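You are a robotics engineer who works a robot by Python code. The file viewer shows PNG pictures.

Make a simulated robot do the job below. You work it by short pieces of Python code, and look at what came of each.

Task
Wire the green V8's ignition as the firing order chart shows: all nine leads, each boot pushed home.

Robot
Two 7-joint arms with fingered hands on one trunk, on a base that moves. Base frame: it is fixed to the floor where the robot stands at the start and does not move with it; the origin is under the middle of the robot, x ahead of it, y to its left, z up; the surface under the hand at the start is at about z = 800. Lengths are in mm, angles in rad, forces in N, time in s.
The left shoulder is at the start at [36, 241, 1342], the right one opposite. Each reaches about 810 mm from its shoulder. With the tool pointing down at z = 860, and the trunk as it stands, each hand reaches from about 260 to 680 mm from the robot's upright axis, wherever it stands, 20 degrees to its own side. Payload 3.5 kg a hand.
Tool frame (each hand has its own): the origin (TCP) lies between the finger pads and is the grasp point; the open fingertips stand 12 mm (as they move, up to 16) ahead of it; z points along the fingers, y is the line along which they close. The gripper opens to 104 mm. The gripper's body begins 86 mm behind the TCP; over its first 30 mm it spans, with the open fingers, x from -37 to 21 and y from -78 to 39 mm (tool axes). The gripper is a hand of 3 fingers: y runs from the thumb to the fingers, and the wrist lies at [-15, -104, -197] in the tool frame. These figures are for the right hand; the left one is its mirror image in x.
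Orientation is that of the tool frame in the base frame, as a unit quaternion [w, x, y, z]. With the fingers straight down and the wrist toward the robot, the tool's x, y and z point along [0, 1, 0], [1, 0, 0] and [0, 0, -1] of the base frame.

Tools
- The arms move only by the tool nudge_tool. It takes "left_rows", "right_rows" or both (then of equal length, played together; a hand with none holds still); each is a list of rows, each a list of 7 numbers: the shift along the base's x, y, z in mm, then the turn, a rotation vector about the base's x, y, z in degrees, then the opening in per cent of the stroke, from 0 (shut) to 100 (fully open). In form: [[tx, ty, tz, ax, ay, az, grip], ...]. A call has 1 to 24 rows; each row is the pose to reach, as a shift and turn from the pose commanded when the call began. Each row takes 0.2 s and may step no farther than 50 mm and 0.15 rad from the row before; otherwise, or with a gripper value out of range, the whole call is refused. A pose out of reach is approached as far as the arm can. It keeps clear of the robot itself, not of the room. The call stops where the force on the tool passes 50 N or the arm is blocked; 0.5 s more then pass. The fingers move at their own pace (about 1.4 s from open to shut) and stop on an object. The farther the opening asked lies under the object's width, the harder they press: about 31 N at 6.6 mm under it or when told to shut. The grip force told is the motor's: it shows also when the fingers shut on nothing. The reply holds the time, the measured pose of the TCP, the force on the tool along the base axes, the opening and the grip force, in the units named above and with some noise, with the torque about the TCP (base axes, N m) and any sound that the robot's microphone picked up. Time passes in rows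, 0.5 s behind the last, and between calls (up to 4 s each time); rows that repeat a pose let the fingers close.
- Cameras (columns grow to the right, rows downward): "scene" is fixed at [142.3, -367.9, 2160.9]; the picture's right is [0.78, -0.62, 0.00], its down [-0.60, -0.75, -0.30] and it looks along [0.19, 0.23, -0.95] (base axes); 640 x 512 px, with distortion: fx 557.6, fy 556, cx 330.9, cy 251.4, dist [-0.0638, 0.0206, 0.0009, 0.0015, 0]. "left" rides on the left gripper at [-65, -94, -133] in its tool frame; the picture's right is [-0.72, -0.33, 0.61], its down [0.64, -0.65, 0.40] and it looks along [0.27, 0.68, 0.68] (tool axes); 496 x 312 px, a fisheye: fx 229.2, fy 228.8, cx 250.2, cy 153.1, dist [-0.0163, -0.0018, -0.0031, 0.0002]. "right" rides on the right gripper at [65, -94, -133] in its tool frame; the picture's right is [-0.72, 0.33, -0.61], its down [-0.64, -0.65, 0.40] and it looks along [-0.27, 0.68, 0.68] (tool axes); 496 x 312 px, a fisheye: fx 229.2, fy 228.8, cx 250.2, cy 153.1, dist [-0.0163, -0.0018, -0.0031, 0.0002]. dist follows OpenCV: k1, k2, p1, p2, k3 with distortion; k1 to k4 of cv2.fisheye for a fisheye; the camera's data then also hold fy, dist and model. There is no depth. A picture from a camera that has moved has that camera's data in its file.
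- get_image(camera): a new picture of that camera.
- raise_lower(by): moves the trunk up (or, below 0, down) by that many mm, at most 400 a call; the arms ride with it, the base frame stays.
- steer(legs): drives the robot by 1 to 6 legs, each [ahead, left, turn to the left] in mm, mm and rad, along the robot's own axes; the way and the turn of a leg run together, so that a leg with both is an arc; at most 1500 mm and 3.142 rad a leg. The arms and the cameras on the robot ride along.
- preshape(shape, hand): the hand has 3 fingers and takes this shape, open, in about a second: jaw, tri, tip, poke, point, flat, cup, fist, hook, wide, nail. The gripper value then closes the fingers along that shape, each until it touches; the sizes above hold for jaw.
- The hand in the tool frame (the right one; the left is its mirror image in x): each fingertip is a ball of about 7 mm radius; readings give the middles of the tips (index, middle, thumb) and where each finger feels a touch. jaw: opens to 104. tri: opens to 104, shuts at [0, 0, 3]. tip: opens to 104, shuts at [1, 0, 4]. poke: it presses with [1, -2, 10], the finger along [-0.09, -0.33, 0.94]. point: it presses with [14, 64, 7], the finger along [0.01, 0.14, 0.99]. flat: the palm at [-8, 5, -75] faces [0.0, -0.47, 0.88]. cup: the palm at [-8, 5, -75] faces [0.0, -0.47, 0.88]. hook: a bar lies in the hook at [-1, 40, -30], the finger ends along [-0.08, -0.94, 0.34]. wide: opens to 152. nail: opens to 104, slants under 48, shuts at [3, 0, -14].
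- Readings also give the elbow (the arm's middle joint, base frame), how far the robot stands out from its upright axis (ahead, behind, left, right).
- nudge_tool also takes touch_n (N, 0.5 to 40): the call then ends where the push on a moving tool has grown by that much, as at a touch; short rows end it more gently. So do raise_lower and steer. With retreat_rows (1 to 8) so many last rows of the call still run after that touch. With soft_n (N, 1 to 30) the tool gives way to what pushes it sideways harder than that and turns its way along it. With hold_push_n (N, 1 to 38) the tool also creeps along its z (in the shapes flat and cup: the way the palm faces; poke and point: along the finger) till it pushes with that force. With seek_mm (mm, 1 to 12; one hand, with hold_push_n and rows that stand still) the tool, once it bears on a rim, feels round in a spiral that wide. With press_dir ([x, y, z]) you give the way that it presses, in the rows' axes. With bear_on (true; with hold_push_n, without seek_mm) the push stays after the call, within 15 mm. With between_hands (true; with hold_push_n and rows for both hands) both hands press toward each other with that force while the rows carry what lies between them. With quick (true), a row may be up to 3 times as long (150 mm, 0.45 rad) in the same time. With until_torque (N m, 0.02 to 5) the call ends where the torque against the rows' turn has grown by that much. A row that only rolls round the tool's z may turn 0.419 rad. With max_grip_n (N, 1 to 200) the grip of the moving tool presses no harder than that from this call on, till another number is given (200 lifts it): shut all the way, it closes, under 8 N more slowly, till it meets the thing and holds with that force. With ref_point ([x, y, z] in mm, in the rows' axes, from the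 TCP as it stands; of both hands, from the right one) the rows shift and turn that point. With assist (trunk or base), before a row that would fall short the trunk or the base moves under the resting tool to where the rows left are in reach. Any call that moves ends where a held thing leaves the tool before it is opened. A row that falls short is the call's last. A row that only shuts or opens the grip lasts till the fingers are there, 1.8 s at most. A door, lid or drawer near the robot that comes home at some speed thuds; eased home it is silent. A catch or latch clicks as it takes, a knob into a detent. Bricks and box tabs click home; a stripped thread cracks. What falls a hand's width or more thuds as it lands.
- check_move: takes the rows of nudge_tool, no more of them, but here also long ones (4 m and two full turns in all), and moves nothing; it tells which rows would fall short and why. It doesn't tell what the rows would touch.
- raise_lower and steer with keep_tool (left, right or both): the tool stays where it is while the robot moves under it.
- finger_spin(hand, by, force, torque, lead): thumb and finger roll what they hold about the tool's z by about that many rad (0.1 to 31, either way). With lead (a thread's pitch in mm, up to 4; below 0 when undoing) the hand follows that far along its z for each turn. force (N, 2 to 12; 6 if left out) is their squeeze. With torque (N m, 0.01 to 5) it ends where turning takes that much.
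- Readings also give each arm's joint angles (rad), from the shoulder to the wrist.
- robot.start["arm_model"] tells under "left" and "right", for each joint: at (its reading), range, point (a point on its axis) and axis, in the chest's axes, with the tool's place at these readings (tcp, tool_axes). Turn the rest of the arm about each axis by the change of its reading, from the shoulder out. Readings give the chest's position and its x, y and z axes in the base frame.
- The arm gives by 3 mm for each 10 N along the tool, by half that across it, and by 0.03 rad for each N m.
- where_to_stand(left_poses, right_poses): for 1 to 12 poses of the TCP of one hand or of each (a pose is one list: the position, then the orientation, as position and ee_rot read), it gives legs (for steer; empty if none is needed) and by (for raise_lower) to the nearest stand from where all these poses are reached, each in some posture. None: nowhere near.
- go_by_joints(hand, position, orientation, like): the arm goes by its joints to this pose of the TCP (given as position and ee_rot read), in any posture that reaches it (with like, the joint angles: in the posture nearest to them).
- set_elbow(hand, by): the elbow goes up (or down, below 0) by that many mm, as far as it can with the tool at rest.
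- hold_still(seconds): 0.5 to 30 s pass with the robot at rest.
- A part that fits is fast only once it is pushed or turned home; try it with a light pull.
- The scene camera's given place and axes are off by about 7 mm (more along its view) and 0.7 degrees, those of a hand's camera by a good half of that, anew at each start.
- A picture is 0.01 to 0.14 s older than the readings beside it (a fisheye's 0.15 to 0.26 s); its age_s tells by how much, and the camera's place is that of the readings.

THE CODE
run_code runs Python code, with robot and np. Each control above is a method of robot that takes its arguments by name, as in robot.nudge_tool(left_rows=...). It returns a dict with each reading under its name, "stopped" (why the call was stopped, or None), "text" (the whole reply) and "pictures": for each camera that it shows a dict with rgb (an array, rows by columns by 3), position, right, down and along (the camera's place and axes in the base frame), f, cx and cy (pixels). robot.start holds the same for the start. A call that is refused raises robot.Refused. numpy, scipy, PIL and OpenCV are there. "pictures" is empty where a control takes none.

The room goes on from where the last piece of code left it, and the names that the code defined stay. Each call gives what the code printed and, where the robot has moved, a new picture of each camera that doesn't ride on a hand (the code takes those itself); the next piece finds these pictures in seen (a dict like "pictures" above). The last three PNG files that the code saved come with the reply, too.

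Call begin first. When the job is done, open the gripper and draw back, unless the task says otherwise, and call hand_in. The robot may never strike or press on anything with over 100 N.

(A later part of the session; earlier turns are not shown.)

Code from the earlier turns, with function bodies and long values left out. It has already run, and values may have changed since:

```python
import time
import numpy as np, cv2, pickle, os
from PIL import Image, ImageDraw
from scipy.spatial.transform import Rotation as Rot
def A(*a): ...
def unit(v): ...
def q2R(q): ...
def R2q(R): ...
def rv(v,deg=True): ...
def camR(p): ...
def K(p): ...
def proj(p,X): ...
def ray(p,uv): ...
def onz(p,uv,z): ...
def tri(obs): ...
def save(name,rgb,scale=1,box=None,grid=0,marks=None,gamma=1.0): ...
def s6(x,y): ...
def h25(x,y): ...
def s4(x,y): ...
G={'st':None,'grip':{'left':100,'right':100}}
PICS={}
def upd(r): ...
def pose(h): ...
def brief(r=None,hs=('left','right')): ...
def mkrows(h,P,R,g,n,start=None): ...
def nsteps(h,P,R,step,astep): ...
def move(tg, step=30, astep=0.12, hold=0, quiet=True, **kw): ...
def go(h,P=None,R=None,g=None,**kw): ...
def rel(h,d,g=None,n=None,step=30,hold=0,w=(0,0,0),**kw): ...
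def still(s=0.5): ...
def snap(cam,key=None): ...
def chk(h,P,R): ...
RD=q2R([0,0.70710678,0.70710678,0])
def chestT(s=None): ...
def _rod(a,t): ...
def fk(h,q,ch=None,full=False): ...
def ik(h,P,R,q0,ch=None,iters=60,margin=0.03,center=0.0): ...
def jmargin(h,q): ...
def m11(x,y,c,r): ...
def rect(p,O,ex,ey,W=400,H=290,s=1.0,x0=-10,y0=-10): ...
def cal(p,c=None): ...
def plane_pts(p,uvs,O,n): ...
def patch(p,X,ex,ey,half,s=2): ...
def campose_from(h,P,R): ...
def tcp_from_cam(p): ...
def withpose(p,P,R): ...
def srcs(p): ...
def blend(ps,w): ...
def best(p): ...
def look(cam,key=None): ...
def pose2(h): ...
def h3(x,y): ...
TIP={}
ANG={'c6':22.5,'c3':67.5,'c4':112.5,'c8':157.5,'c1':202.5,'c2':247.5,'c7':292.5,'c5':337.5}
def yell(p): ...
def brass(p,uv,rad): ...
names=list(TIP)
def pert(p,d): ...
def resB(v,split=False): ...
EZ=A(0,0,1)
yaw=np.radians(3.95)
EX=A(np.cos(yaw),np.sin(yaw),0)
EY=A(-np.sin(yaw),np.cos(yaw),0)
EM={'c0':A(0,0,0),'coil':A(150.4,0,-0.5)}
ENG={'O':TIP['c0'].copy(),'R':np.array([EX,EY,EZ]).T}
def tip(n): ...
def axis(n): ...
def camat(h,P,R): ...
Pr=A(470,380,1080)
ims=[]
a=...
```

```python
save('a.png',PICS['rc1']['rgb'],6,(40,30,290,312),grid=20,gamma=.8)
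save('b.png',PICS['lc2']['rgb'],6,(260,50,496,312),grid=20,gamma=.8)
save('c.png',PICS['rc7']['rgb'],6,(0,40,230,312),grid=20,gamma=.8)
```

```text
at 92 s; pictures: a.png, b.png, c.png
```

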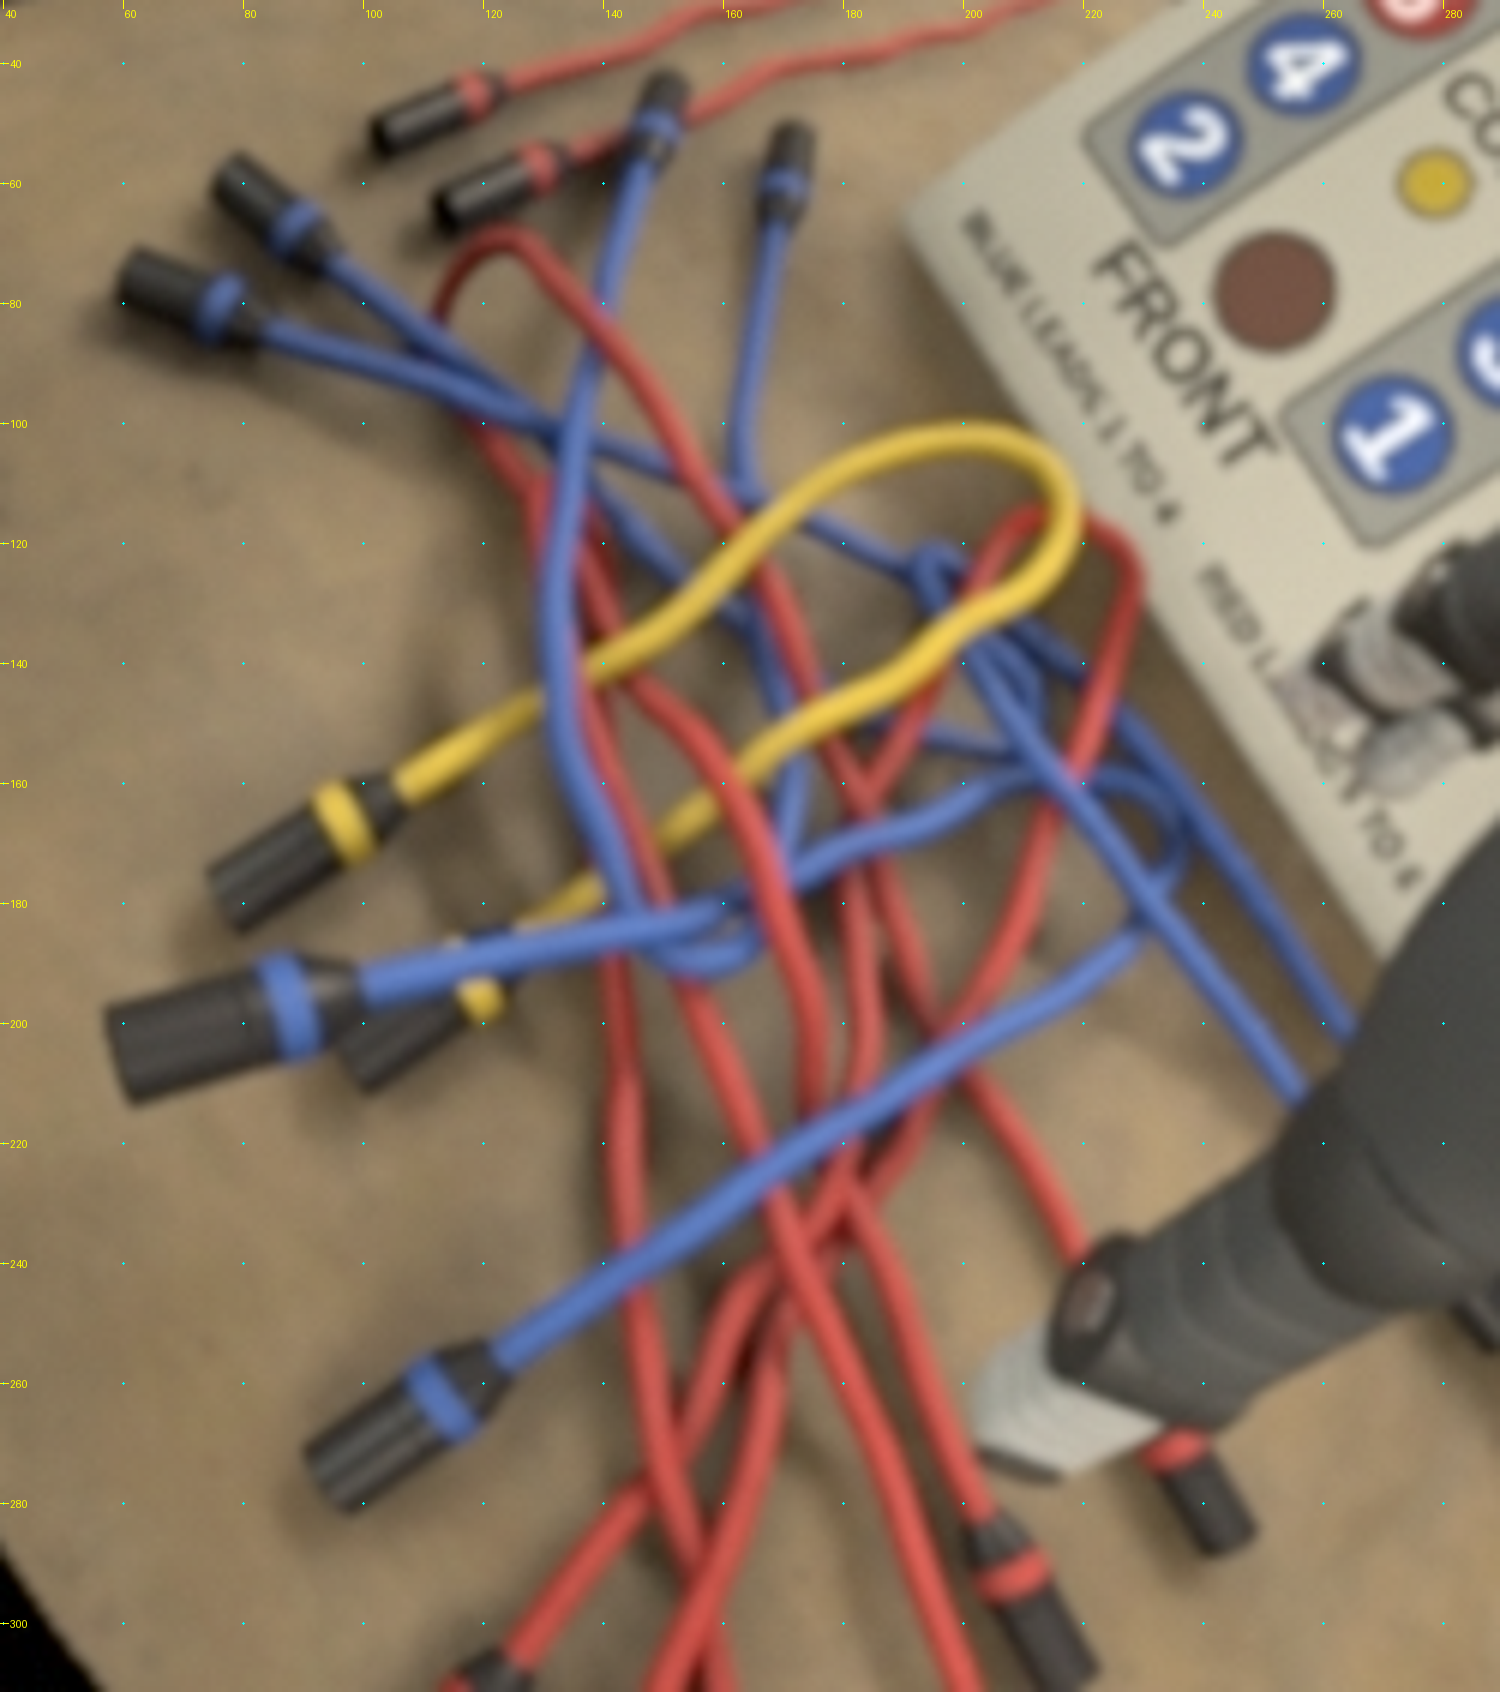

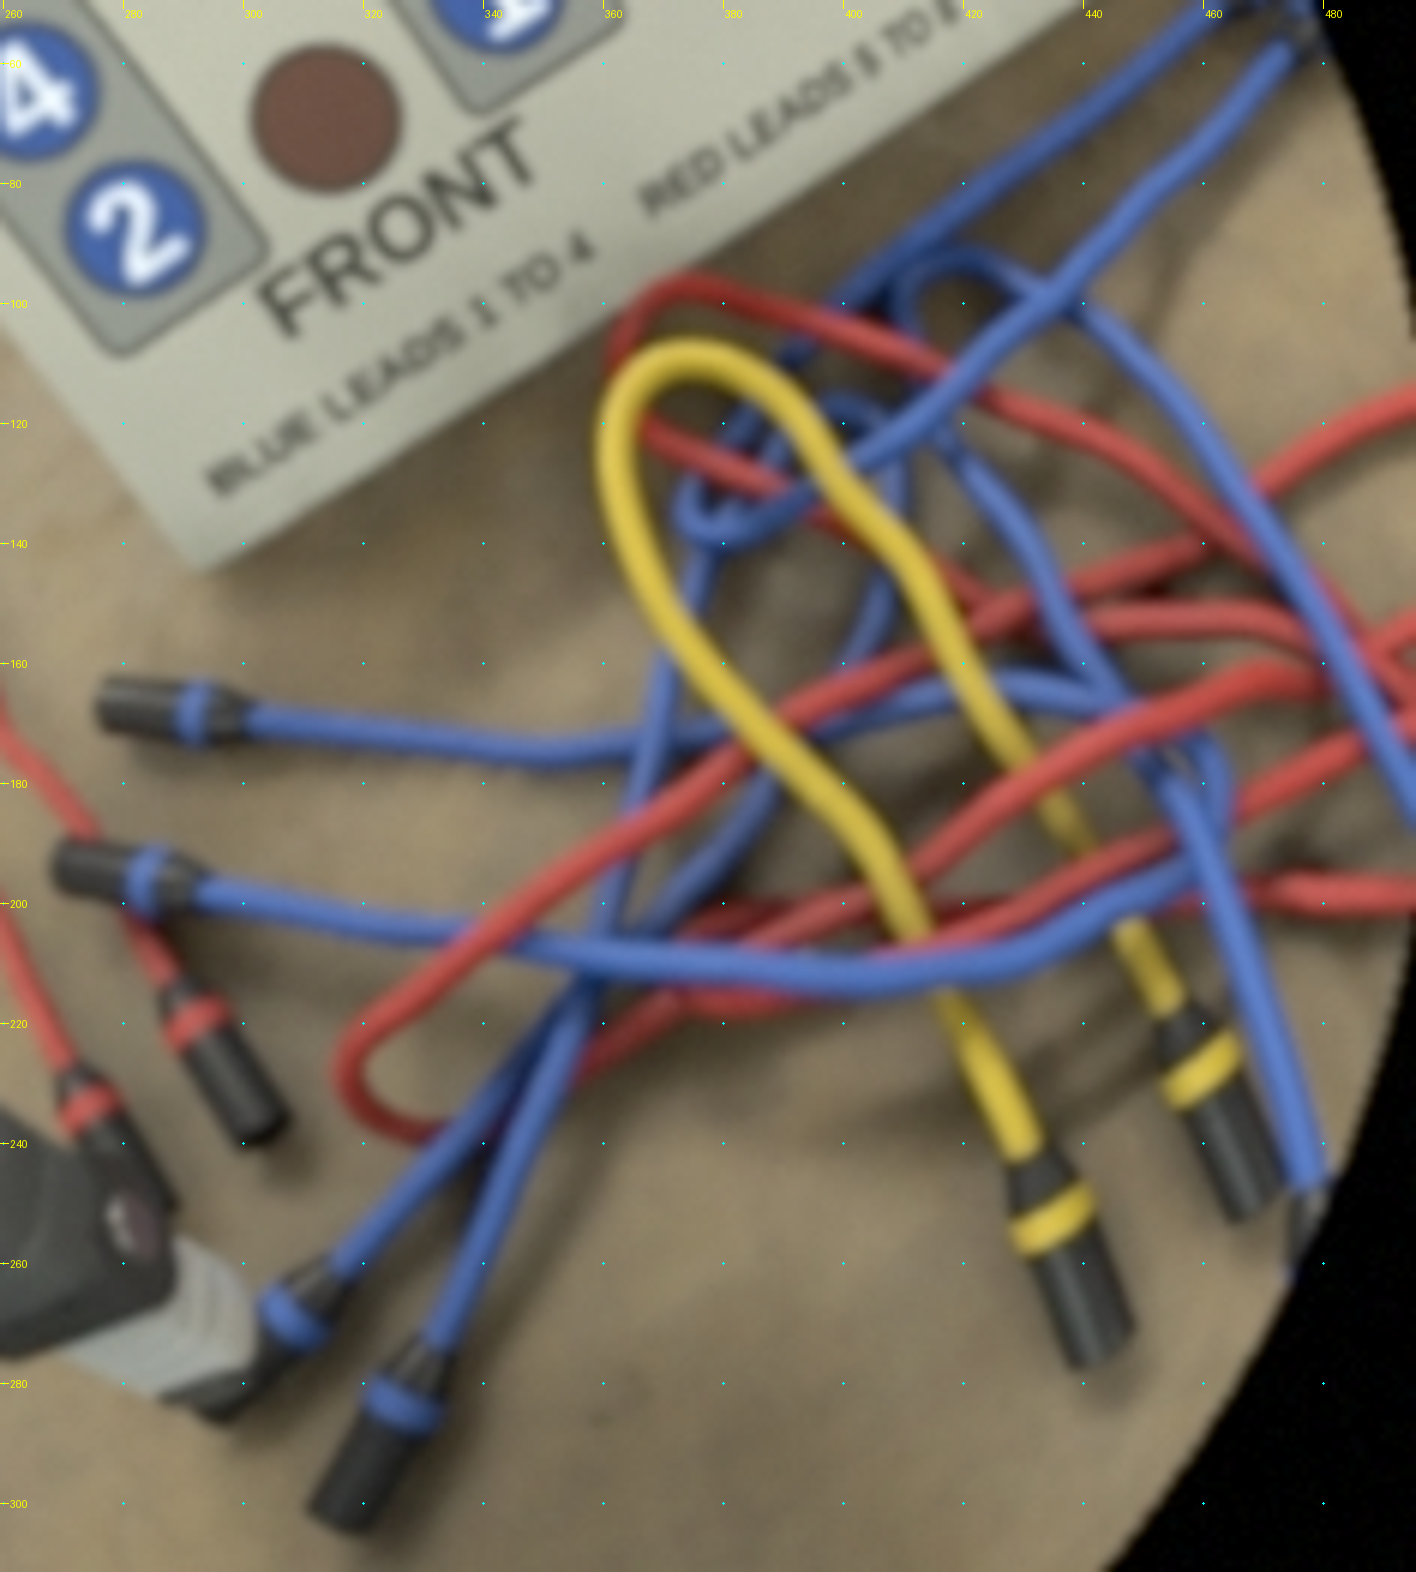

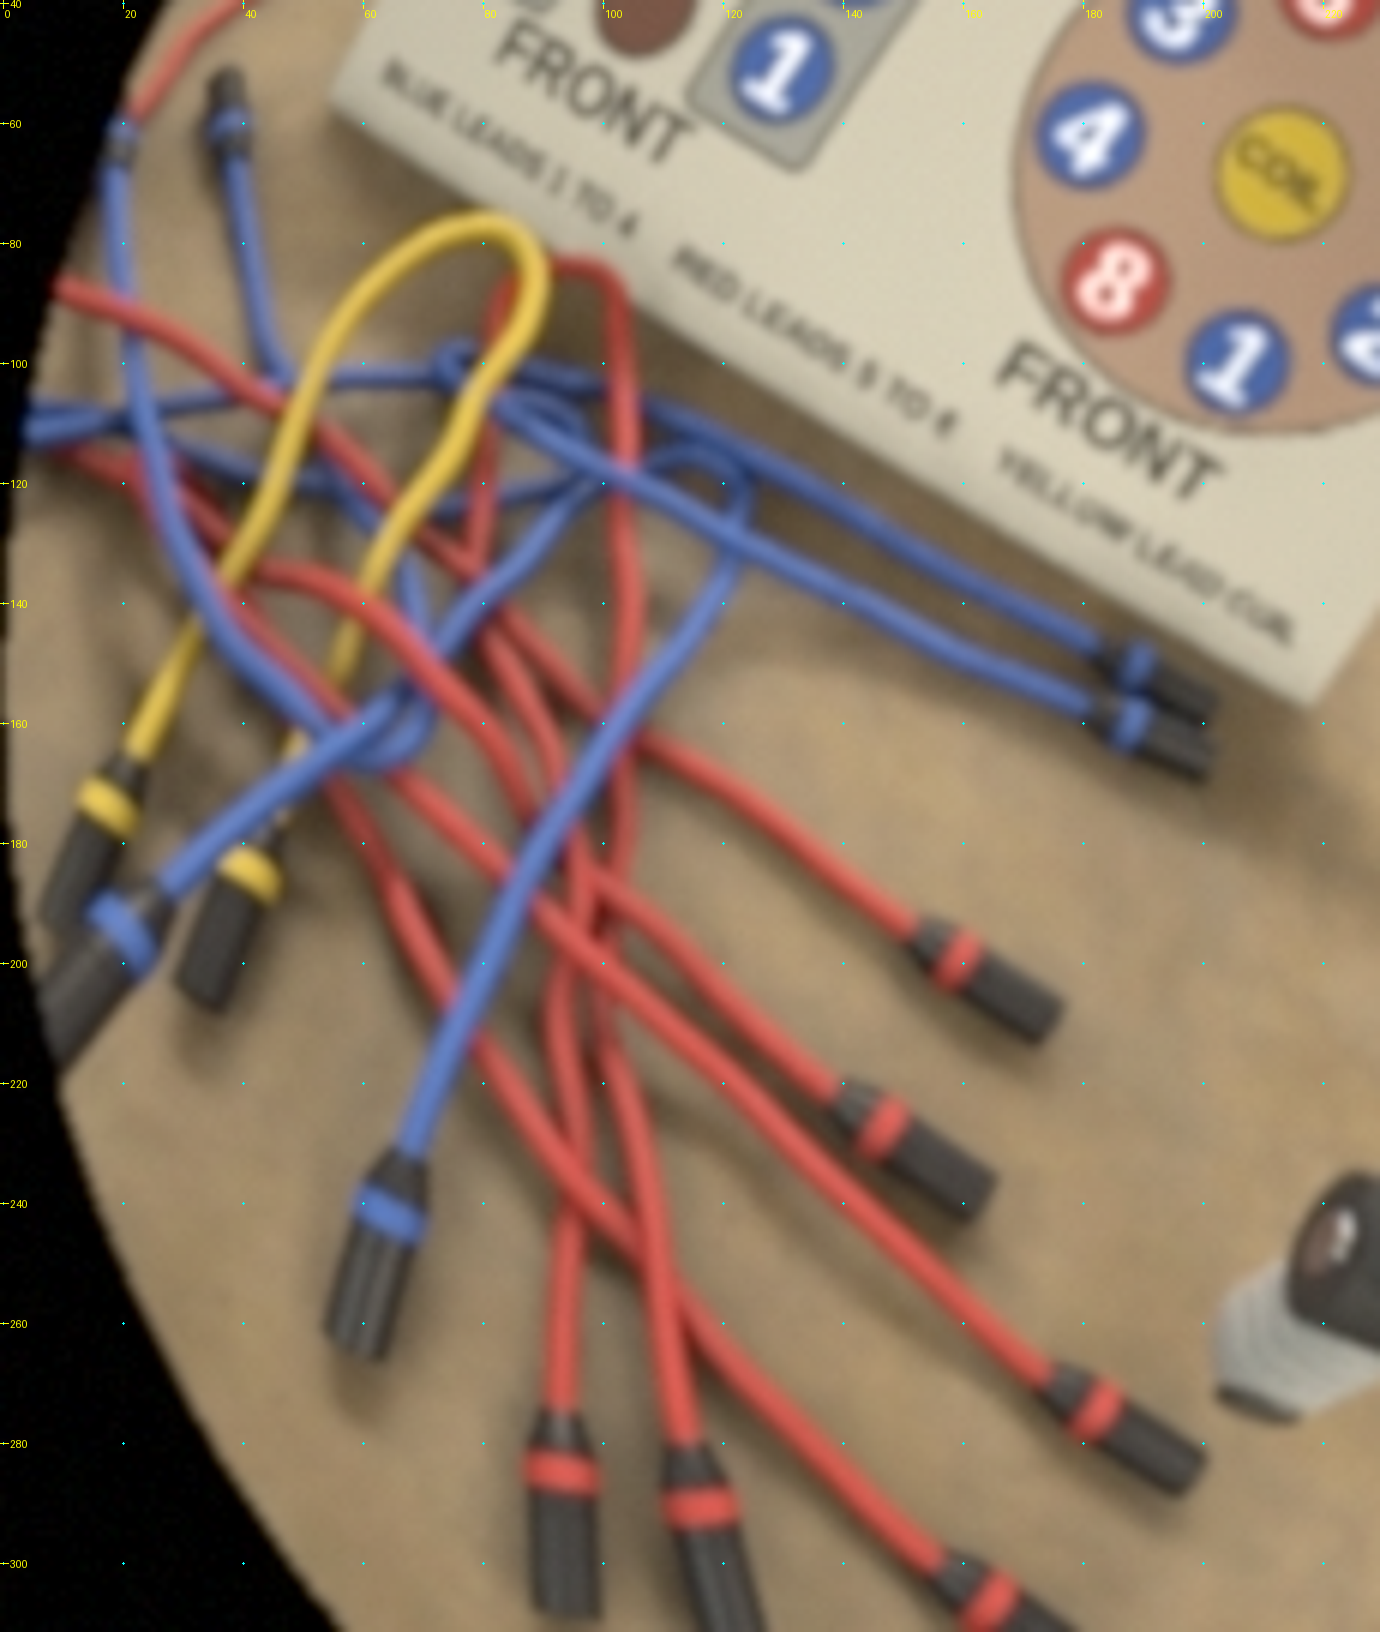

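```python
for h in ('left','right'): upd(robot.preshape(shape='tip',hand=h))
G['grip']={'left':40,'right':40}
move({'left':(A(430,600,1100),RD),'right':(A(430,250,1100),RD)})
r=upd(robot.steer(legs=[[0,-443,0]])); still(1); brief()
TR=[(G['st']['chest position'],G['st']['chest axes'],G['st']['robot x, y, heading'],G['st']['trunk travel left (down, up)'])]
move({'left':(A(480,200,1000),RD),'right':(A(480,-250,1000),RD)})
for i in range(3):
    r=upd(robot.raise_lower(by=-100,keep_tool='both')); brief(r); print(r['stands out'],r['chest axes'],r['trunk travel left (down, up)'])
    TR.append((r['chest position'],r['chest axes'],r['robot x, y, heading'],r['trunk travel left (down, up)']))
    if r['stopped']: break
```

```text
L [ 430.4  153.  1100.1] F [-0.5, -0.1, 0.2] T [-0.01, 0.01, 0.01] w 40.8 gf 0.0 q [0.901, 0.668, -1.197, 1.892, 0.466, -1.358, 1.143]
R [ 427.1 -195.4 1101.7] F [-0.8, -0.2, -0.2] T [0.02, 0.01, -0.02] w 39.9 gf 0.0 q [0.988, 0.812, -1.304, 1.916, 0.55, -1.241, 1.157]
  t 100.9 stopped None base [-54.0, -0.2, -0.004] chest [-46.1, 3.2, 1442.2] {'left_mean force': [0.12, 0.0, -0.26], 'right_mean force': [-0.27, -0.02, -0.03]}
L [480.5 201.9 999.6] F [-0.2, 0.7, 0.2] T [0.0, -0.01, 0.0] w 40.8 gf 0.1 q [0.963, 0.728, -1.162, 1.744, 0.564, -1.216, 1.009]
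R [ 479.6 -247.6 1000.3] F [-0.3, 0.1, -0.1] T [0.02, -0.04, -0.01] w 39.9 gf 0.0 q [1.051, 0.862, -1.279, 1.735, 0.665, -1.079, 0.984]
  t 105.0 stopped None base [-54.1, -0.1, -0.004] chest [-36.6, 2.8, 1341.7] {}
[583.0, 240.0, 495.0, 523.0] [[0.999, -0.0065, -0.0444], [0.0066, 1.0, 0.0], [0.0444, -0.0003, 0.999]] [-436.0, 318.0]
L [480.4 202.2 999.1] F [-0.2, -0.2, 0.2] T [0.02, 0.01, 0.04] w 40.8 gf 0.0 q [1.152, 0.787, -1.063, 1.944, 0.728, -1.459, 1.0]
R [ 479.3 -247.9 1000.1] F [-0.7, -0.5, -0.5] T [0.01, 0.0, -0.04] w 39.9 gf 0.1 q [1.25, 0.948, -1.187, 1.936, 0.838, -1.302, 0.96]
  t 107.3 stopped None base [-54.1, -0.1, -0.004] chest [-16.3, 3.4, 1242.7] {}
[583.0, 240.0, 509.0, 542.0] [[0.9951, -0.0065, -0.0991], [0.0066, 1.0, 0.0], [0.0991, -0.0006, 0.9951]] [-336.0, 418.0]
L [480.6 202.1 999.5] F [-0.2, 0.3, -0.4] T [0.01, 0.0, 0.01] w 40.8 gf 0.0 q [1.398, 0.787, -0.92, 2.065, 0.923, -1.724, 1.004]
R [ 479.5 -247.1 1000.7] F [-1.0, -1.3, 0.4] T [-0.02, 0.01, 0.06] w 39.9 gf 0.1 q [1.496, 0.977, -1.045, 2.059, 1.042, -1.55, 0.946]
  t 109.5 stopped None base [-54.0, -0.1, -0.004] chest [13.5, 3.4, 1142.0] {}
[583.0, 240.0, 512.0, 549.0] [[0.983, -0.0064, -0.1837], [0.0065, 1.0, 0.0], [0.1837, -0.0012, 0.983]] [-236.0, 518.0]
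at 110 s; pictures: scene
```

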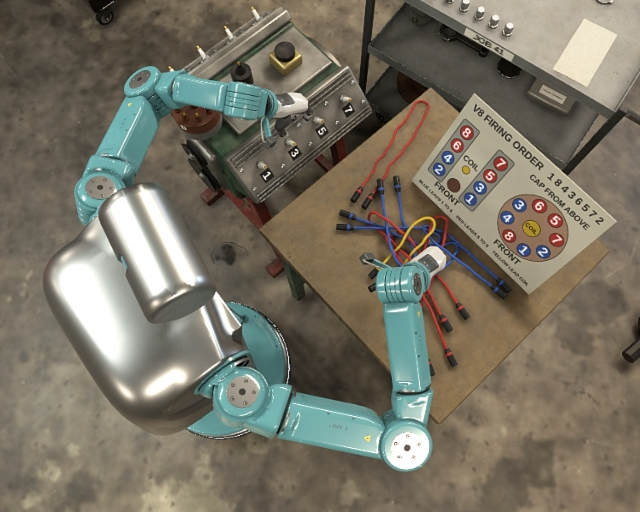

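```python
lib4=r'''
def chest_model(bx,by,hd,z):
    zz=[942,1042,1142,1242,1342,1442,1542,1660]; x=np.interp(z,zz,[160,110,67,37,16,6,2,2]); pt=np.interp(z,zz,[.45,.30,.184,.099,.0444,.0144,.002,0])
    Rz=rv((0,0,hd),False); return A(bx,by,z)+Rz@A(x,0,0),Rz@rv((0,pt,0),False)
def graspR(h,m,n,th):
    m=unit(m); n=unit(n-m*(m@n)); t=np.radians(th)
    z=np.cos(t)*m-np.sin(t)*n; x=(np.sin(t)*m+np.cos(t)*n)*(1 if h=='right' else -1)
    return np.array([x,np.cross(z,x),z]).T
def az(a,el=0): return A(np.cos(np.radians(a))*np.cos(np.radians(el)),np.sin(np.radians(a))*np.cos(np.radians(el)),np.sin(np.radians(el)))
SEEDS=[A(.9,.7,-1.1,1.7,.5,-1.2,1.0),A(.3,.1,-.3,1.8,0,-1.2,.3),A(1.2,.9,-1.1,1.3,1.8,-.8,-.5),A(1.2,.9,-1.2,1.3,-.8,-1.2,1.5),A(1.2,.9,-1.2,1.3,-1.5,.8,2.5)]
def reach(h,P,R,ch,seeds=None):
    best_=None
    W=P+R@A(15 if h=='left' else -15,-104,-197); S=ch[0]+ch[1]@A(20,240.5 if h=='left' else -240.5,0)
    if not 230<np.linalg.norm(W-S)<625: return None
    for s in (seeds or SEEDS):
        q,e,a=ik(h,P,R,s,ch,iters=35,center=0.15)
        if e<1.5 and a<0.01:
            mg=jmargin(h,q).min()
            if best_ is None or mg>best_[1]: best_=(q,mg)
            if mg>0.3: break
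    return best_
'''
open('lib4.py','w').write(lib4); exec(lib4)
t0=time.time()
for h in ('right','left'):
  for (bx,by,z) in [(60,0,1142),(60,0,1242)]:
    ch=chest_model(bx,by,0,z)
    for P in [(400,0,810),(530,10,810),(400,-150,810),(400,150,810)]:
        s=''
        for a in range(0,360,30):
            r=reach(h,A(P),graspR(h,az(a),EZ,45),ch); s+=' %4s'%('-' if r is None else '%.1f'%r[1])
        print(h,z,P,s)
print(time.time()-t0)
```

```text
right 1142 (400, 0, 810)   0.0  0.3  0.1  0.1  0.3  0.7  0.6  0.3  0.1    -    -    -
right 1142 (530, 10, 810)   0.0  0.3  0.4  0.5  0.8  0.7    -    -    -    -    -    -
right 1142 (400, -150, 810)   0.2    -    -  0.1  0.3  0.7  0.5  0.4  0.2  0.2  0.2  0.0
right 1142 (400, 150, 810)     -  0.0  0.3  0.4  0.6  0.6  0.3    -    -    -    -    -
right 1242 (400, 0, 810)   0.1  0.4  0.5  0.5  0.7  0.9  0.6    -    -    -    -    -
right 1242 (530, 10, 810)   0.0  0.3  0.6  0.8  0.8  0.3    -    -    -    -    -    -
right 1242 (400, -150, 810)   0.4  0.4  0.3  0.5  0.7  0.9  0.5  0.3  0.1  0.1  0.1  0.1
right 1242 (400, 150, 810)     -  0.0  0.3  0.5  0.6  0.5    -    -    -    -    -    -
left 1142 (400, 0, 810)   0.0    -    -    -  0.1  0.3  0.6  0.7  0.3  0.1  0.1  0.3
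left 1142 (530, 10, 810)   0.0    -    -    -    -    -  0.2  0.8  0.8  0.5  0.4  0.3
left 1142 (400, -150, 810)     -    -    -    -    -    -  0.3  0.6  0.6  0.4  0.3  0.0
left 1142 (400, 150, 810)   0.2  0.0  0.2  0.2  0.2  0.4  0.5  0.7  0.3  0.1    -    -
left 1242 (400, 0, 810)   0.1    -    -    -    -    -  0.6  0.9  0.7  0.5  0.5  0.4
left 1242 (530, 10, 810)   0.1    -    -    -    -    -    -  0.4  0.9  0.9  0.7  0.4
left 1242 (400, -150, 810)     -    -    -    -    -    -    -  0.5  0.6  0.5  0.3  0.0
left 1242 (400, 150, 810)   0.4  0.1  0.1  0.1  0.1  0.3  0.5  0.9  0.7  0.5  0.3  0.4
3.7352986335754395
at 110 s; pictures: none, as the robot has not moved
```

```python
def z6a(x,y): return (40+x/6-.5,30+y/6-.5)
def z6b(x,y): return (260+x/6-.5,50+y/6-.5)
def z6c(x,y): return (0+x/6-.5,40+y/6-.5)
rc1,lc2,rc7=PICS['rc1'],PICS['lc2'],PICS['rc7']
band,e=tri([(rc1,z6a(345,822)),(lc2,z6b(1052,1218)),(rc7,z6c(108,808))]);print(band,e)
mouth,e=tri([(rc1,z6a(228,902)),(lc2,z6b(1100,1345))]);print(mouth,e,np.linalg.norm(mouth-band))
neck,e=tri([(rc1,z6a(400,787)),(lc2,z6b(1025,1152)),(rc7,z6c(135,755))]);print(neck,e,np.linalg.norm(neck-band))
BP=dict(r=8.0,rb=8.6,b0=28,b1=34,L=46,rn=4.8,s1=36)
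def boot_outline(p,M,m,bp=None):
    # M mouth centre, m unit axis toward the mouth -> list of polylines in px
    bp=bp or BP; m=unit(m); v=unit(M-m*20-p['position']); a=unit(np.cross(m,v)); b=np.cross(m,a)
    prof=[(0,bp['r']),(bp['b0'],bp['r']),(bp['b0'],bp['rb']),(bp['b1'],bp['rb']),(bp['b1'],bp['r']),(bp['s1'],bp['r']),(bp['L'],bp['rn'])]
    out=[proj(p,[M-m*s+a*r*sg for s,r in prof]) for sg in (1,-1)]
    t=np.linspace(0,2*np.pi,25)
    for s,r in [(0,bp['r']),(bp['b0'],bp['rb']),(bp['b1'],bp['rb'])]:
        c=M-m*s+r*(np.cos(t)[:,None]*a+np.sin(t)[:,None]*b)
        if s>0:
            vis=((c-(M-m*s))@v)<=0.5; c=c[vis]; c=c[np.argsort(c@a)]
        out.append(proj(p,c))
    return out
def crop(p,c,half=30,scale=8,lines=(),marks=None,gamma=.7,grid=0,col=(0,255,0)):
    hx,hy=(half,half) if np.isscalar(half) else half
    box=(int(c[0])-hx,int(c[1])-hy,int(c[0])+hx,int(c[1])+hy)
    im=save(None,p['rgb'],scale,box,marks=marks,gamma=gamma,grid=grid); d=ImageDraw.Draw(im)
    for l in lines: d.line([((u-box[0]+.5)*scale,(v-box[1]+.5)*scale) for u,v in l],fill=col,width=1)
    return np.array(im)
def sheet(name,ims,cols):
    h=max(i.shape[0] for i in ims); w=max(i.shape[1] for i in ims); rows=-(-len(ims)//cols)
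    S=np.zeros((rows*h,cols*w,3),np.uint8)
    for k,i in enumerate(ims): S[(k//cols)*h:(k//cols)*h+i.shape[0],(k%cols)*w:(k%cols)*w+i.shape[1]]=i
    Image.fromarray(S).save(name)
m=unit(mouth-band)
sheet('a.png',[crop(PICS[k],proj(PICS[k],band+m*8)[0],lines=boot_outline(PICS[k],mouth,m)) for k in ['rc0','rc1','rc2','rc4','lc1','lc2']],3)
```

```text
[ 456.26 -156.28  815.39] [[-0.34  0.13]
 [-0.03 -0.33]
 [-0.13 -0.1 ]]
[ 427.75 -159.8   808.54] [[-0.19 -0.01]
 [ 0.   -0.17]] 29.532845925283194
[ 470.09 -154.69  817.2 ] [[ 0.03  0.24]
 [-0.05 -0.06]
 [-0.24 -0.15]] 14.03785331750854
at 110 s; pictures: a.png
```

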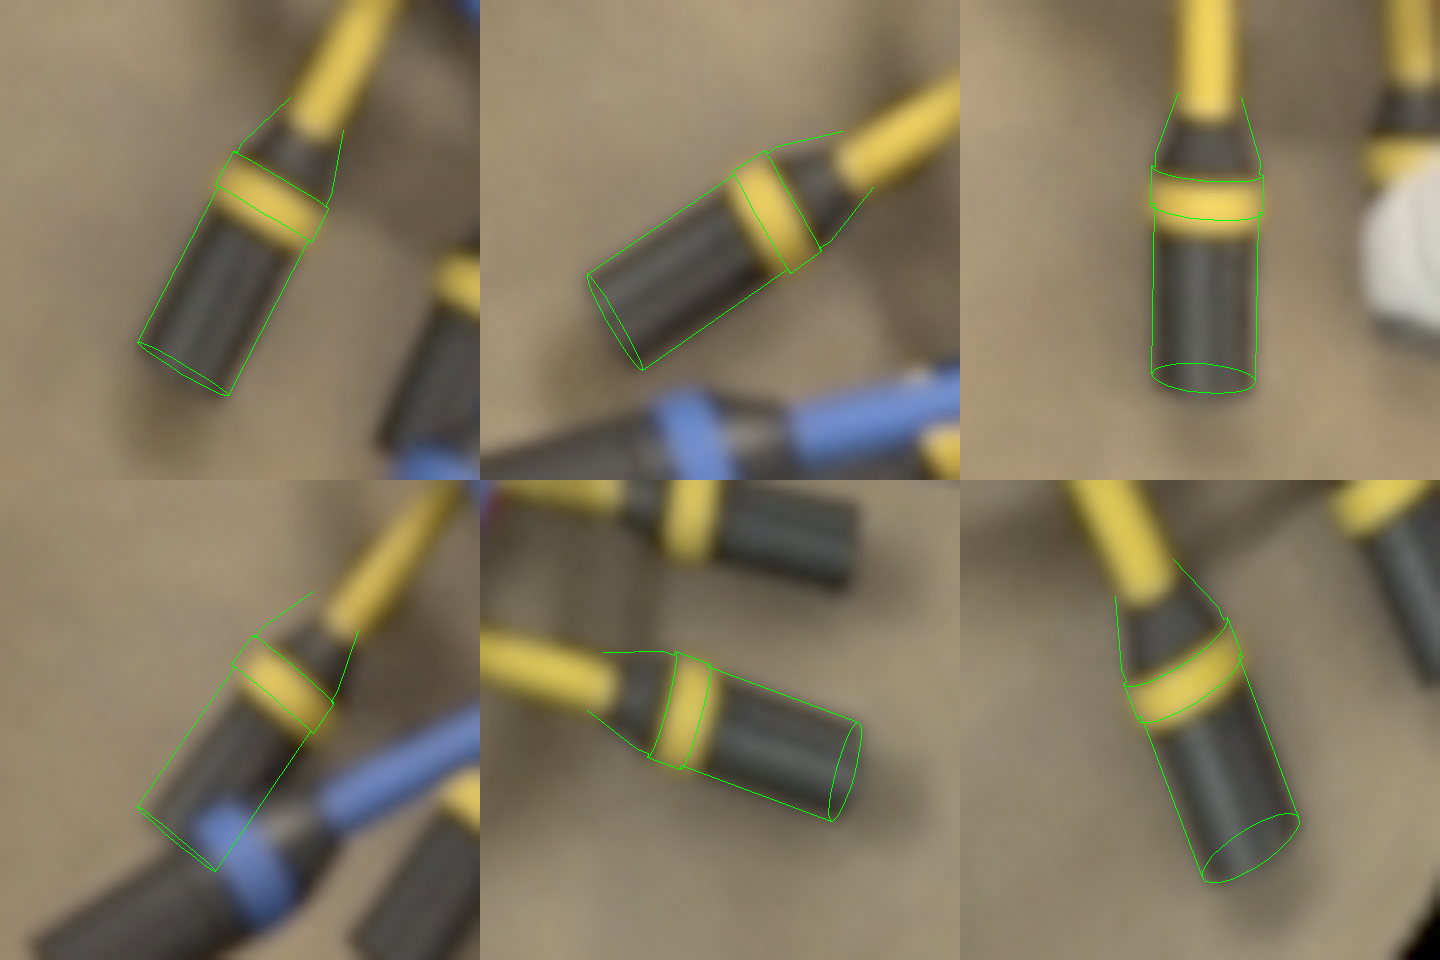

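```python
BP=dict(r=8.0,rb=8.5,b0=26.7,b1=33,L=44,rn=4.5,s1=34,rc=3.8)
lib5=r'''
_t=np.linspace(0,2*np.pi,24,endpoint=False)
def render_boot(p,M,m,box,ss=4,sig=1.0,cab=8):
    m=unit(m); a=unit(np.cross(m,[0.3,0.5,0.81])); b=np.cross(m,a); ring=np.cos(_t)[:,None]*a+np.sin(_t)[:,None]*b
    B=BP; segs=[(0,B['r'],B['b0'],B['r'],1),(B['b0'],B['rb'],B['b1'],B['rb'],2),(B['b1'],B['r'],B['L'],B['rn'],1),(B['L'],B['rc'],B['L']+cab,B['rc'],3)]
    sc=(M-p['position'])@m   # axial place of the camera, from the mouth toward the cable
    segs.sort(key=lambda s:-max(s[0]-sc,sc-s[2],0))
    W=box[2]-box[0];H=box[3]-box[1]; lab=np.zeros((H*ss,W*ss),np.uint8)
    for s0,r0,s1,r1,c in segs:
        uv=proj(p,np.vstack([M-m*s0+ring*r0,M-m*s1+ring*r1])); xy=((uv-A(box[:2])+.5)*ss-.5)*16
        cv2.fillConvexPoly(lab,cv2.convexHull(np.round(xy).astype(np.int32)),c,cv2.LINE_8,4)
    out=np.stack([cv2.GaussianBlur(cv2.resize((lab==c).astype(np.float32),(W,H),interpolation=cv2.INTER_AREA),(0,0),sig) for c in (1,2,3)],-1)
    return out
def fit_boot(ps,M,m,prior=None,masks=None,outer=3,sp=6,sa=15):
    M=A(M); m=unit(m); M00=M.copy(); m00=m.copy()
    for o in range(outer):
        sig=[2.0,1.2,1.0][min(o+3-outer,2)] if outer<=3 else max(1.0,2.5-0.5*o); data=[]
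        for i,p in enumerate(ps):
            uv=proj(p,[M+m*6,M-m*55]); r=229*14/np.linalg.norm(M-p['position'])*(p['f']/229)+6
            H,W=p['rgb'].shape[:2]
            box=(max(0,int(uv[:,0].min()-r)),max(0,int(uv[:,1].min()-r)),min(W,int(uv[:,0].max()+r)),min(H,int(uv[:,1].max()+r)))
            im=np.asarray(p['rgb'])[box[1]:box[3],box[0]:box[2]].astype(np.uint8)
            al=render_boot(p,M,m,box); mk=(al.sum(-1)>0.3).astype(np.uint8)
            k=2*int(1+sig*1.5)+1; dm=cv2.dilate(mk,cv2.getStructuringElement(cv2.MORPH_ELLIPSE,(k,k)))
            occ=np.zeros_like(dm) if masks is None or masks[i] is None else masks[i][box[1]:box[3],box[0]:box[2]].astype(np.uint8)
            bg=cv2.inpaint(im,dm|occ,3,cv2.INPAINT_TELEA).astype(np.float32); im=im.astype(np.float32)
            if sig>1.0: im=cv2.GaussianBlur(im,(0,0),np.sqrt(sig*sig-1))
            use=(cv2.dilate(dm,np.ones((3,3),np.uint8))>0)&(occ==0)
            end=render_boot(p,M-m*50,m,box,cab=1)[...,0]>0.15
            use&=~(end&(al[...,:2].sum(-1)<0.02))
            data.append((p,box,im[use],bg[use],use))
        a=unit(np.cross(m,[0.3,0.5,0.81])); b=np.cross(m,a); C=M-m*20
        def un(v):
            mm=unit(m+a*v[3]/20+b*v[4]/20); return C+v[:3]+mm*20,mm
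        def res(v):
            M1,m1=un(v); out=[]
            for p,box,im,bg,use in data:
                al=render_boot(p,M1,m1,box,sig=sig)[use]; y=im-bg*(1-al.sum(1,keepdims=True))
                al2=np.stack([al[:,0],al[:,1]+al[:,2]],1)
                col=np.linalg.solve(al2.T@al2+1e-3*np.eye(2),al2.T@y); out.append(((y-al2@col)/14).ravel())
            out.append((M1-M00)/sp); out.append(np.degrees(m1-m00)/sa)
            if prior: out.append(3*np.asarray(prior(M1,m1)))
            return np.concatenate(out)
        v=np.zeros(5); cost=lambda r:np.sum(np.sqrt(1+r*r)); r=res(v)
        for it in range(8):
            J=np.stack([(res(v+0.3*e)-res(v-0.3*e))/0.6 for e in np.eye(5)],1); w=1/np.sqrt(1+r*r)
            dv=-np.linalg.solve(J.T@(J*w[:,None])+0.05*np.eye(5),J.T@(w*r)); ok=False
            for s in (1.5,0.7,0.25):
                r2=res(v+dv*s)
                if cost(r2)<cost(r): v=v+dv*s; r=r2; ok=True; break
            if not ok or np.abs(dv).max()<0.03: break
        M,m=un(v)
    return M,m
def showboot(ps,M,m,half=30,scale=6):
    return [crop(p,proj(p,M-m*22)[0],half,scale,lines=boot_outline(p,M,m)) for p in ps]
def azel(m): return round(float(np.degrees(np.arctan2(m[1],m[0]))%360),1),round(float(np.degrees(np.arcsin(m[2]))),1)
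def envpts():
    P=[]; O,R=ENG['O'],ENG['R']
    for a in np.arange(0,360,15):
        for z in (-35,-70,-110): P.append(O+R@(62*az(a)+A(0,0,z)))
        for z in (-35,-70): P.append(O+R@(A(150,0,z)+22*az(a)))
    P+= [tip(n)+axis(n)*5 for n in EM]
    for x in np.arange(-10,410,20):
        for sg in (1,-1):
            for t in np.arange(-70,71,14): P.append(O+R@A(x,sg*(208.3-31.8+t*.707),-130.7-31.8-t*.707))
    for x in (255,285,315):
        for y in (-30,0,30): P.append(O+R@A(x,y,-68))
    for u in np.arange(0,421,20):
        for v in np.arange(0,310,20): P.append(A(693,-20,805)+u*A(.06,-.998,0)+v*A(.5,.03,.866))
    for x in np.arange(350,950,25):
        for y in np.arange(-500,200,25): P.append(A(x,y,800))
    return np.array(P)
def segd(P,a,b):
    d=b-a; t=np.clip((P-a)@d/(d@d),0,1); return np.linalg.norm(P-a-t[:,None]*d,axis=1)
def armcaps(h,q,ch=None):
    P,R,pts,_=fk(h,q,ch,True); sx=1 if h=='right' else -1; T=lambda x,y,z:P+R@A(x*sx,y,z)
    return {'upper':(pts[1],pts[3],52),'fore':(pts[3],pts[5],48),'wrist':(pts[5],T(-12,-60,-140),48),'cam':(T(65,-94,-133),T(75,-110,-150),22),'palm':(T(-8,-50,-120),T(-8,25,-80),28)}
def clear(h,q,ch=None,E=None):
    E=ENV if E is None else E
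    return {k:round(float(segd(E,a,b).min()-r)) for k,(a,b,r) in armcaps(h,q,ch).items()}
def nowclear(h): return clear(h,G['st'][h+'_joint angles'])
'''
open('lib5.py','w').write(lib5); exec(lib5); ENV=envpts()
ps=[PICS[k] for k in ['rc2','rc5','lc4','lc0']]
M1=onz(PICS['rc2'],(80/1.6,766/1.6-312),808.5); N1=onz(PICS['rc2'],(82/1.6,706/1.6-312),808.5)
M2=onz(PICS['rc2'],(119/1.6,766/1.6-312),808.5); N2=onz(PICS['rc2'],(121/1.6,706/1.6-312),808.5)
t0=time.time(); ims=[]; HB=[]
for M,N in ((M1,N1),(M2,N2)):
    M,m=fit_boot(ps,M,M-N); print(M,azel(m)); ims+=showboot(ps,M,m); HB.append((M,m))
print(time.time()-t0); sheet('a.png',ims,4)
print(nowclear('left'),nowclear('right'))
```

```text
[523.3   27.52 807.33] (199.8, -1.8)
[534.05  -4.2  807.67] (199.7, -2.1)
1.7677202224731445
{'upper': 57, 'fore': 61, 'wrist': 207, 'cam': 275, 'palm': 203} {'upper': 280, 'fore': 284, 'wrist': 292, 'cam': 311, 'palm': 251}
at 110 s; pictures: a.png
```

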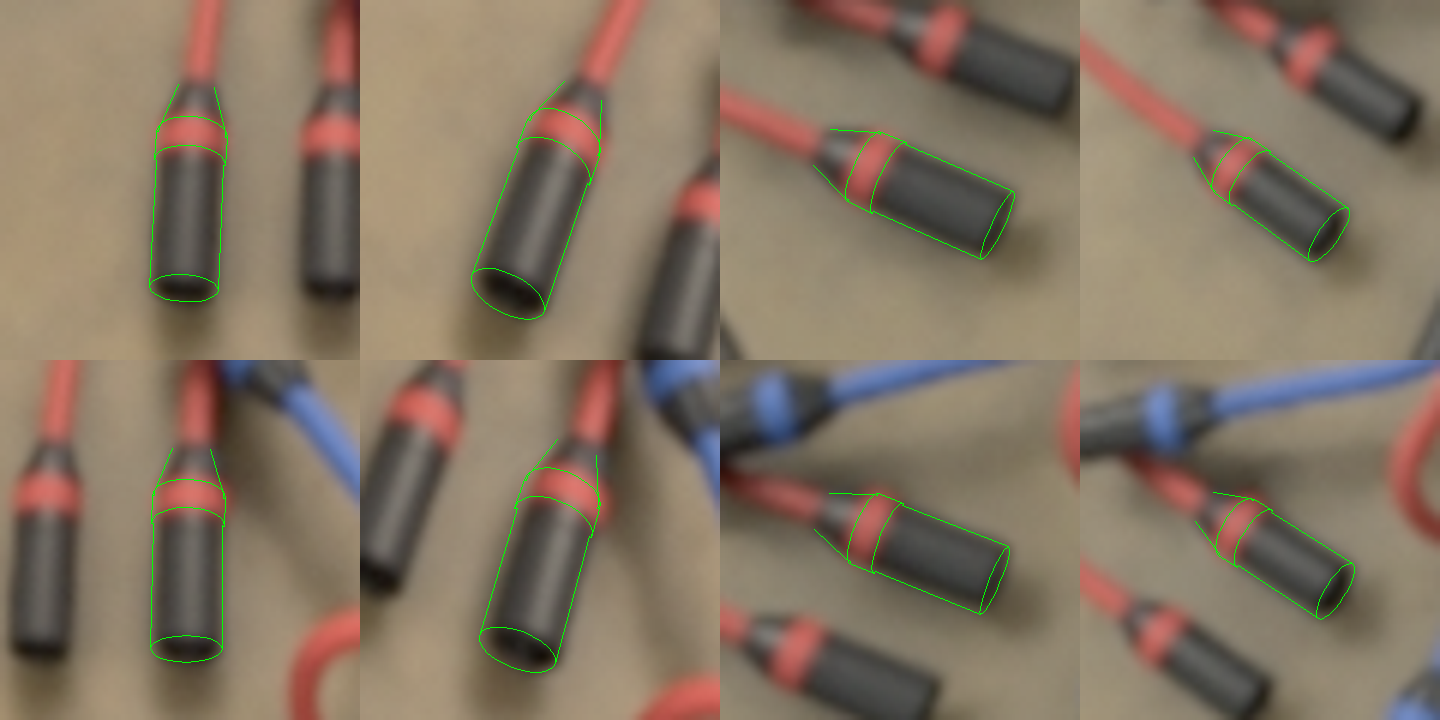

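```python
PINCH=A(0,0,3.5)
def grasp_pose(h,M,m,hh=24,th=45,n=EZ):
    R=graspR(h,m,n,th); return M-unit(m)*hh-R@PINCH,R
Pg,Rg=grasp_pose('left',*HB[0])
for st in [(60,0,0,1142),(80,-60,0,1142),(80,-60,0,1192),(80,-100,0,1142),(80,0,-0.3,1142),(80,0,-0.3,1192),(80,0,-0.5,1192)]:
    ch=chest_model(*st); r=reach('left',Pg,Rg,ch)
    print(st,None if r is None else (r[0],round(r[1],2),clear('left',r[0],ch),fk('left',r[0],ch,True)[2][3]))
```

```text
(60, 0, 0, 1142) (array([ 1.16,  0.29, -1.03,  0.95,  1.87, -1.41, -0.56]), np.float64(0.59), {'upper': 44, 'fore': 48, 'wrist': 57, 'cam': 127, 'palm': 37}, array([400.02, 302.97, 984.41]))
(80, -60, 0, 1142) (array([ 1.1 ,  0.48, -1.03,  1.13,  1.93, -1.43, -0.56]), np.float64(0.58), {'upper': 45, 'fore': 49, 'wrist': 57, 'cam': 127, 'palm': 37}, array([397.3 , 298.21, 981.06]))
(80, -60, 0, 1192) (array([ 1.06,  0.35, -1.03,  0.81,  1.89, -1.46, -0.77]), np.float64(0.55), {'upper': 95, 'fore': 69, 'wrist': 57, 'cam': 127, 'palm': 37}, array([ 392.43,  259.55, 1022.95]))
(80, -100, 0, 1142) (array([ 1.1 ,  0.55, -1.02,  1.11,  1.96, -1.48, -0.63]), np.float64(0.53), {'upper': 62, 'fore': 62, 'wrist': 57, 'cam': 127, 'palm': 37}, array([389.86, 277.83, 986.33]))
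(80, 0, -0.3, 1142) (array([ 0.86,  0.85, -0.89,  1.52,  1.97, -1.2 , -0.4 ]), np.float64(0.81), {'upper': 23, 'fore': 27, 'wrist': 57, 'cam': 127, 'palm': 37}, array([438.75, 363.53, 982.12]))
(80, 0, -0.3, 1192) (array([ 0.8 ,  0.74, -0.9 ,  1.3 ,  1.95, -1.21, -0.55]), np.float64(0.79), {'upper': 47, 'fore': 51, 'wrist': 57, 'cam': 127, 'palm': 37}, array([ 427.91,  339.83, 1012.59]))
(80, 0, -0.5, 1192) (array([ 0.53,  1.04, -0.75,  1.51,  2.1 , -1.06, -0.59]), np.float64(0.76), {'upper': 62, 'fore': 66, 'wrist': 57, 'cam': 127, 'palm': 37}, array([ 451.67,  356.32, 1040.47]))
at 110 s; pictures: none, as the robot has not moved
```

```python
lib6=r'''
def base(): return A(G['st']['robot x, y, heading'])
def drive_to(x,y,hd=0,**kw):
    b=base(); d=rv((0,0,-b[2]),False)@A(x-b[0],y-b[1],0); t=hd-b[2]
    legs=[]
    if np.hypot(d[0],d[1])>3: legs.append([float(d[0]),float(d[1]),0.])
    if abs(t)>0.02: legs.append([0.,0.,float(t)])
    if not legs: return
    r=upd(robot.steer(legs=legs,**kw))
    if r['stopped']: print('STEER STOPPED',r['stopped'])
    still(1.0); return r
def trunk_to(z,**kw):
    by=z-G['st']['chest position'][2]
    if abs(by)<5: return
    r=upd(robot.raise_lower(by=float(by),**kw))
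    if r['stopped']: print('TRUNK STOPPED',r['stopped'])
    return r
def interp(a,b,t):
    return a[0]+(b[0]-a[0])*t,Rot.from_rotvec(Rot.from_matrix(b[1]@a[1].T).as_rotvec()*t).as_matrix()@a[1]
def smove(tg,chunk=80,achunk=25,minclear=8,step=25,astep=0.11,**kw):
    st={h:pose2(h) for h in tg}; T={h:(st[h][0] if t[0] is None else A(t[0]),st[h][1] if t[1] is None else t[1]) for h,t in tg.items()}
    n=max(nsteps(h,T[h][0],T[h][1],chunk,np.radians(achunk)) for h in tg)
    for i in range(n):
        sub={h:(*interp(st[h],T[h],(i+1)/n),tg[h][2] if len(tg[h])>2 else None) for h in tg}
        r=move(sub,step=step,astep=astep,**kw)
        bad=[k+': '+str(r[k]) for k in r if 'out of reach' in k]
        if r['stopped'] or bad: print('ABORT',bad); return False
        for h in tg:
            c=nowclear(h)
            if min(c.values())<minclear: print('ABORT clearance',h,c); return False
    return True
def sgo(h,P=None,R=None,g=None,**kw): return smove({h:(P,R,g)},**kw)
'''
open('lib6.py','w').write(lib6); exec(lib6)
trunk_to(1192,keep_tool='both')
smove({'left':(A(380,160,1000),RD),'right':(A(380,-250,1000),RD)})
drive_to(75,-90); brief()
print(sgo('left',Pg+A(0,0,120),Rg,g=30)); brief(); print(nowclear('left'))
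a=look('left'); save('l.png',a['rgb'],2)
```

```text
L [ 511.1   74.2 1000.2] F [0.0, -0.3, -0.4] T [-0.01, -0.03, 0.0] w 40.8 gf 0.1 q [1.262, 0.775, -1.044, 2.395, 0.824, -1.836, 1.311]
R [ 509.7 -335.8  996.9] F [0.2, 0.4, 0.2] T [-0.03, 0.01, 0.02] w 39.9 gf 0.0 q [1.286, 1.185, -1.073, 2.414, 0.953, -1.484, 1.152]
  t 115.9 stopped None base [77.3, -85.3, -0.002] chest [128.7, -85.1, 1192.2] {'left_mean force': [0.07, 0.01, 0.02], 'right_mean force': [0.02, 0.32, -0.09]}
  off left 4.2 mm 0.3 deg
True
L [546.6  40.1 929.3] F [-0.1, -0.1, -0.1] T [-0.01, -0.04, -0.01] w 31.6 gf 0.0 q [1.119, 0.513, -0.878, 1.159, 1.906, -1.588, -0.466]
R [ 509.7 -335.8  997. ] F [0.2, 0.0, 0.1] T [0.01, 0.0, -0.04] w 39.9 gf 0.1 q [1.288, 1.185, -1.073, 2.414, 0.953, -1.485, 1.152]
  t 121.5 stopped None base [77.3, -85.3, -0.002] chest [128.6, -85.1, 1192.2] {"left joints allow a turn about the tool's z of": [0.698, -2.793]}
{'upper': 90, 'fore': 94, 'wrist': 161, 'cam': 224, 'palm': 138}
at 121 s; pictures: scene, l.png
```

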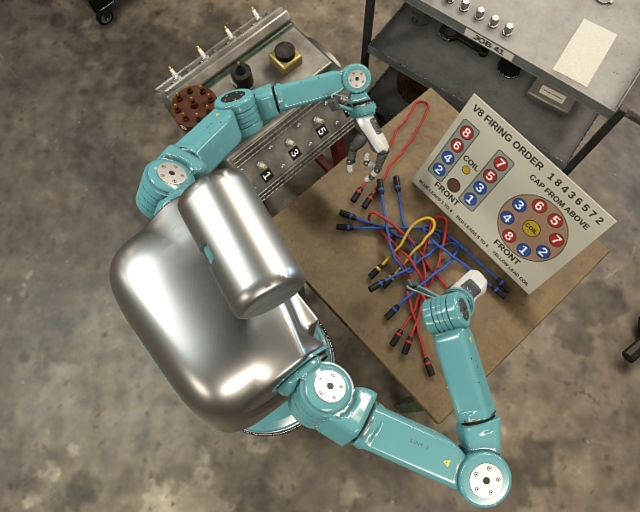

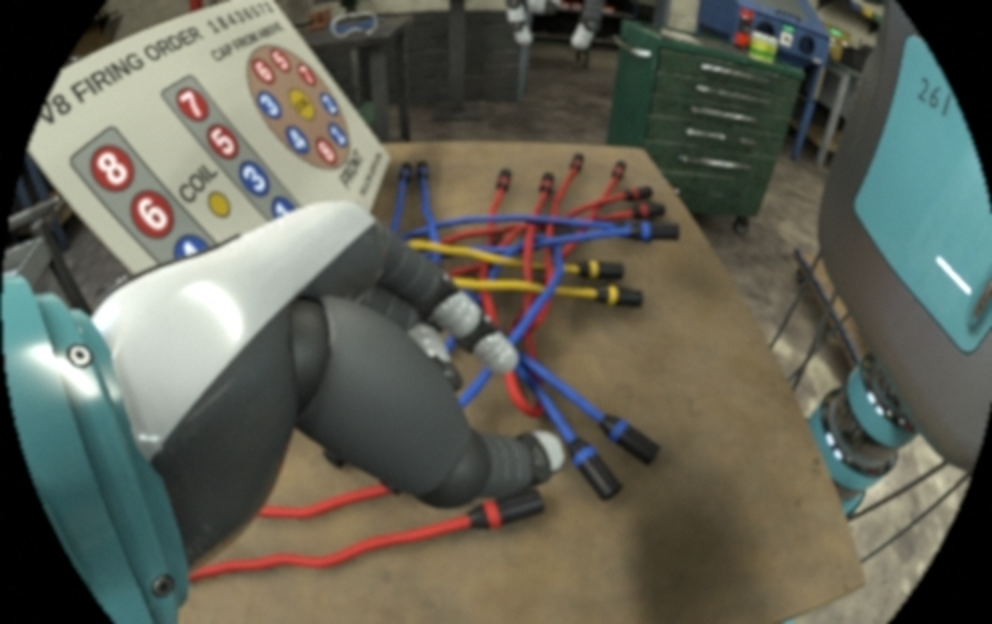

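```python
TZ=799.5
def tableprior(M,m): return [(M[2]-(TZ+8))/0.7,(np.degrees(m[2])+2)/2]
M,m=fit_boot([a],*HB[0],prior=tableprior,outer=4,sp=20); print(M,azel(m),M-HB[0][0])
Pg,Rg=grasp_pose('left',M,m)
sgo('left',Pg+A(0,0,35)-m*25,Rg,g=28); still(); b=look('left')
M2,m2=fit_boot([b],M,m,prior=tableprior); print(M2,azel(m2))
sheet('a.png',showboot([a],M,m)+showboot([b],M2,m2),2); save('l.png',b['rgb'],2); print(nowclear('left'))
```

```text
[523.26  33.54 811.29] (196.6, -2.1) [-0.04  6.02  3.96]
[528.22  37.   820.39] (208.6, 4.3)
{'upper': 146, 'fore': 100, 'wrist': 97, 'cam': 147, 'palm': 76}
at 124 s; pictures: scene, a.png, l.png
```

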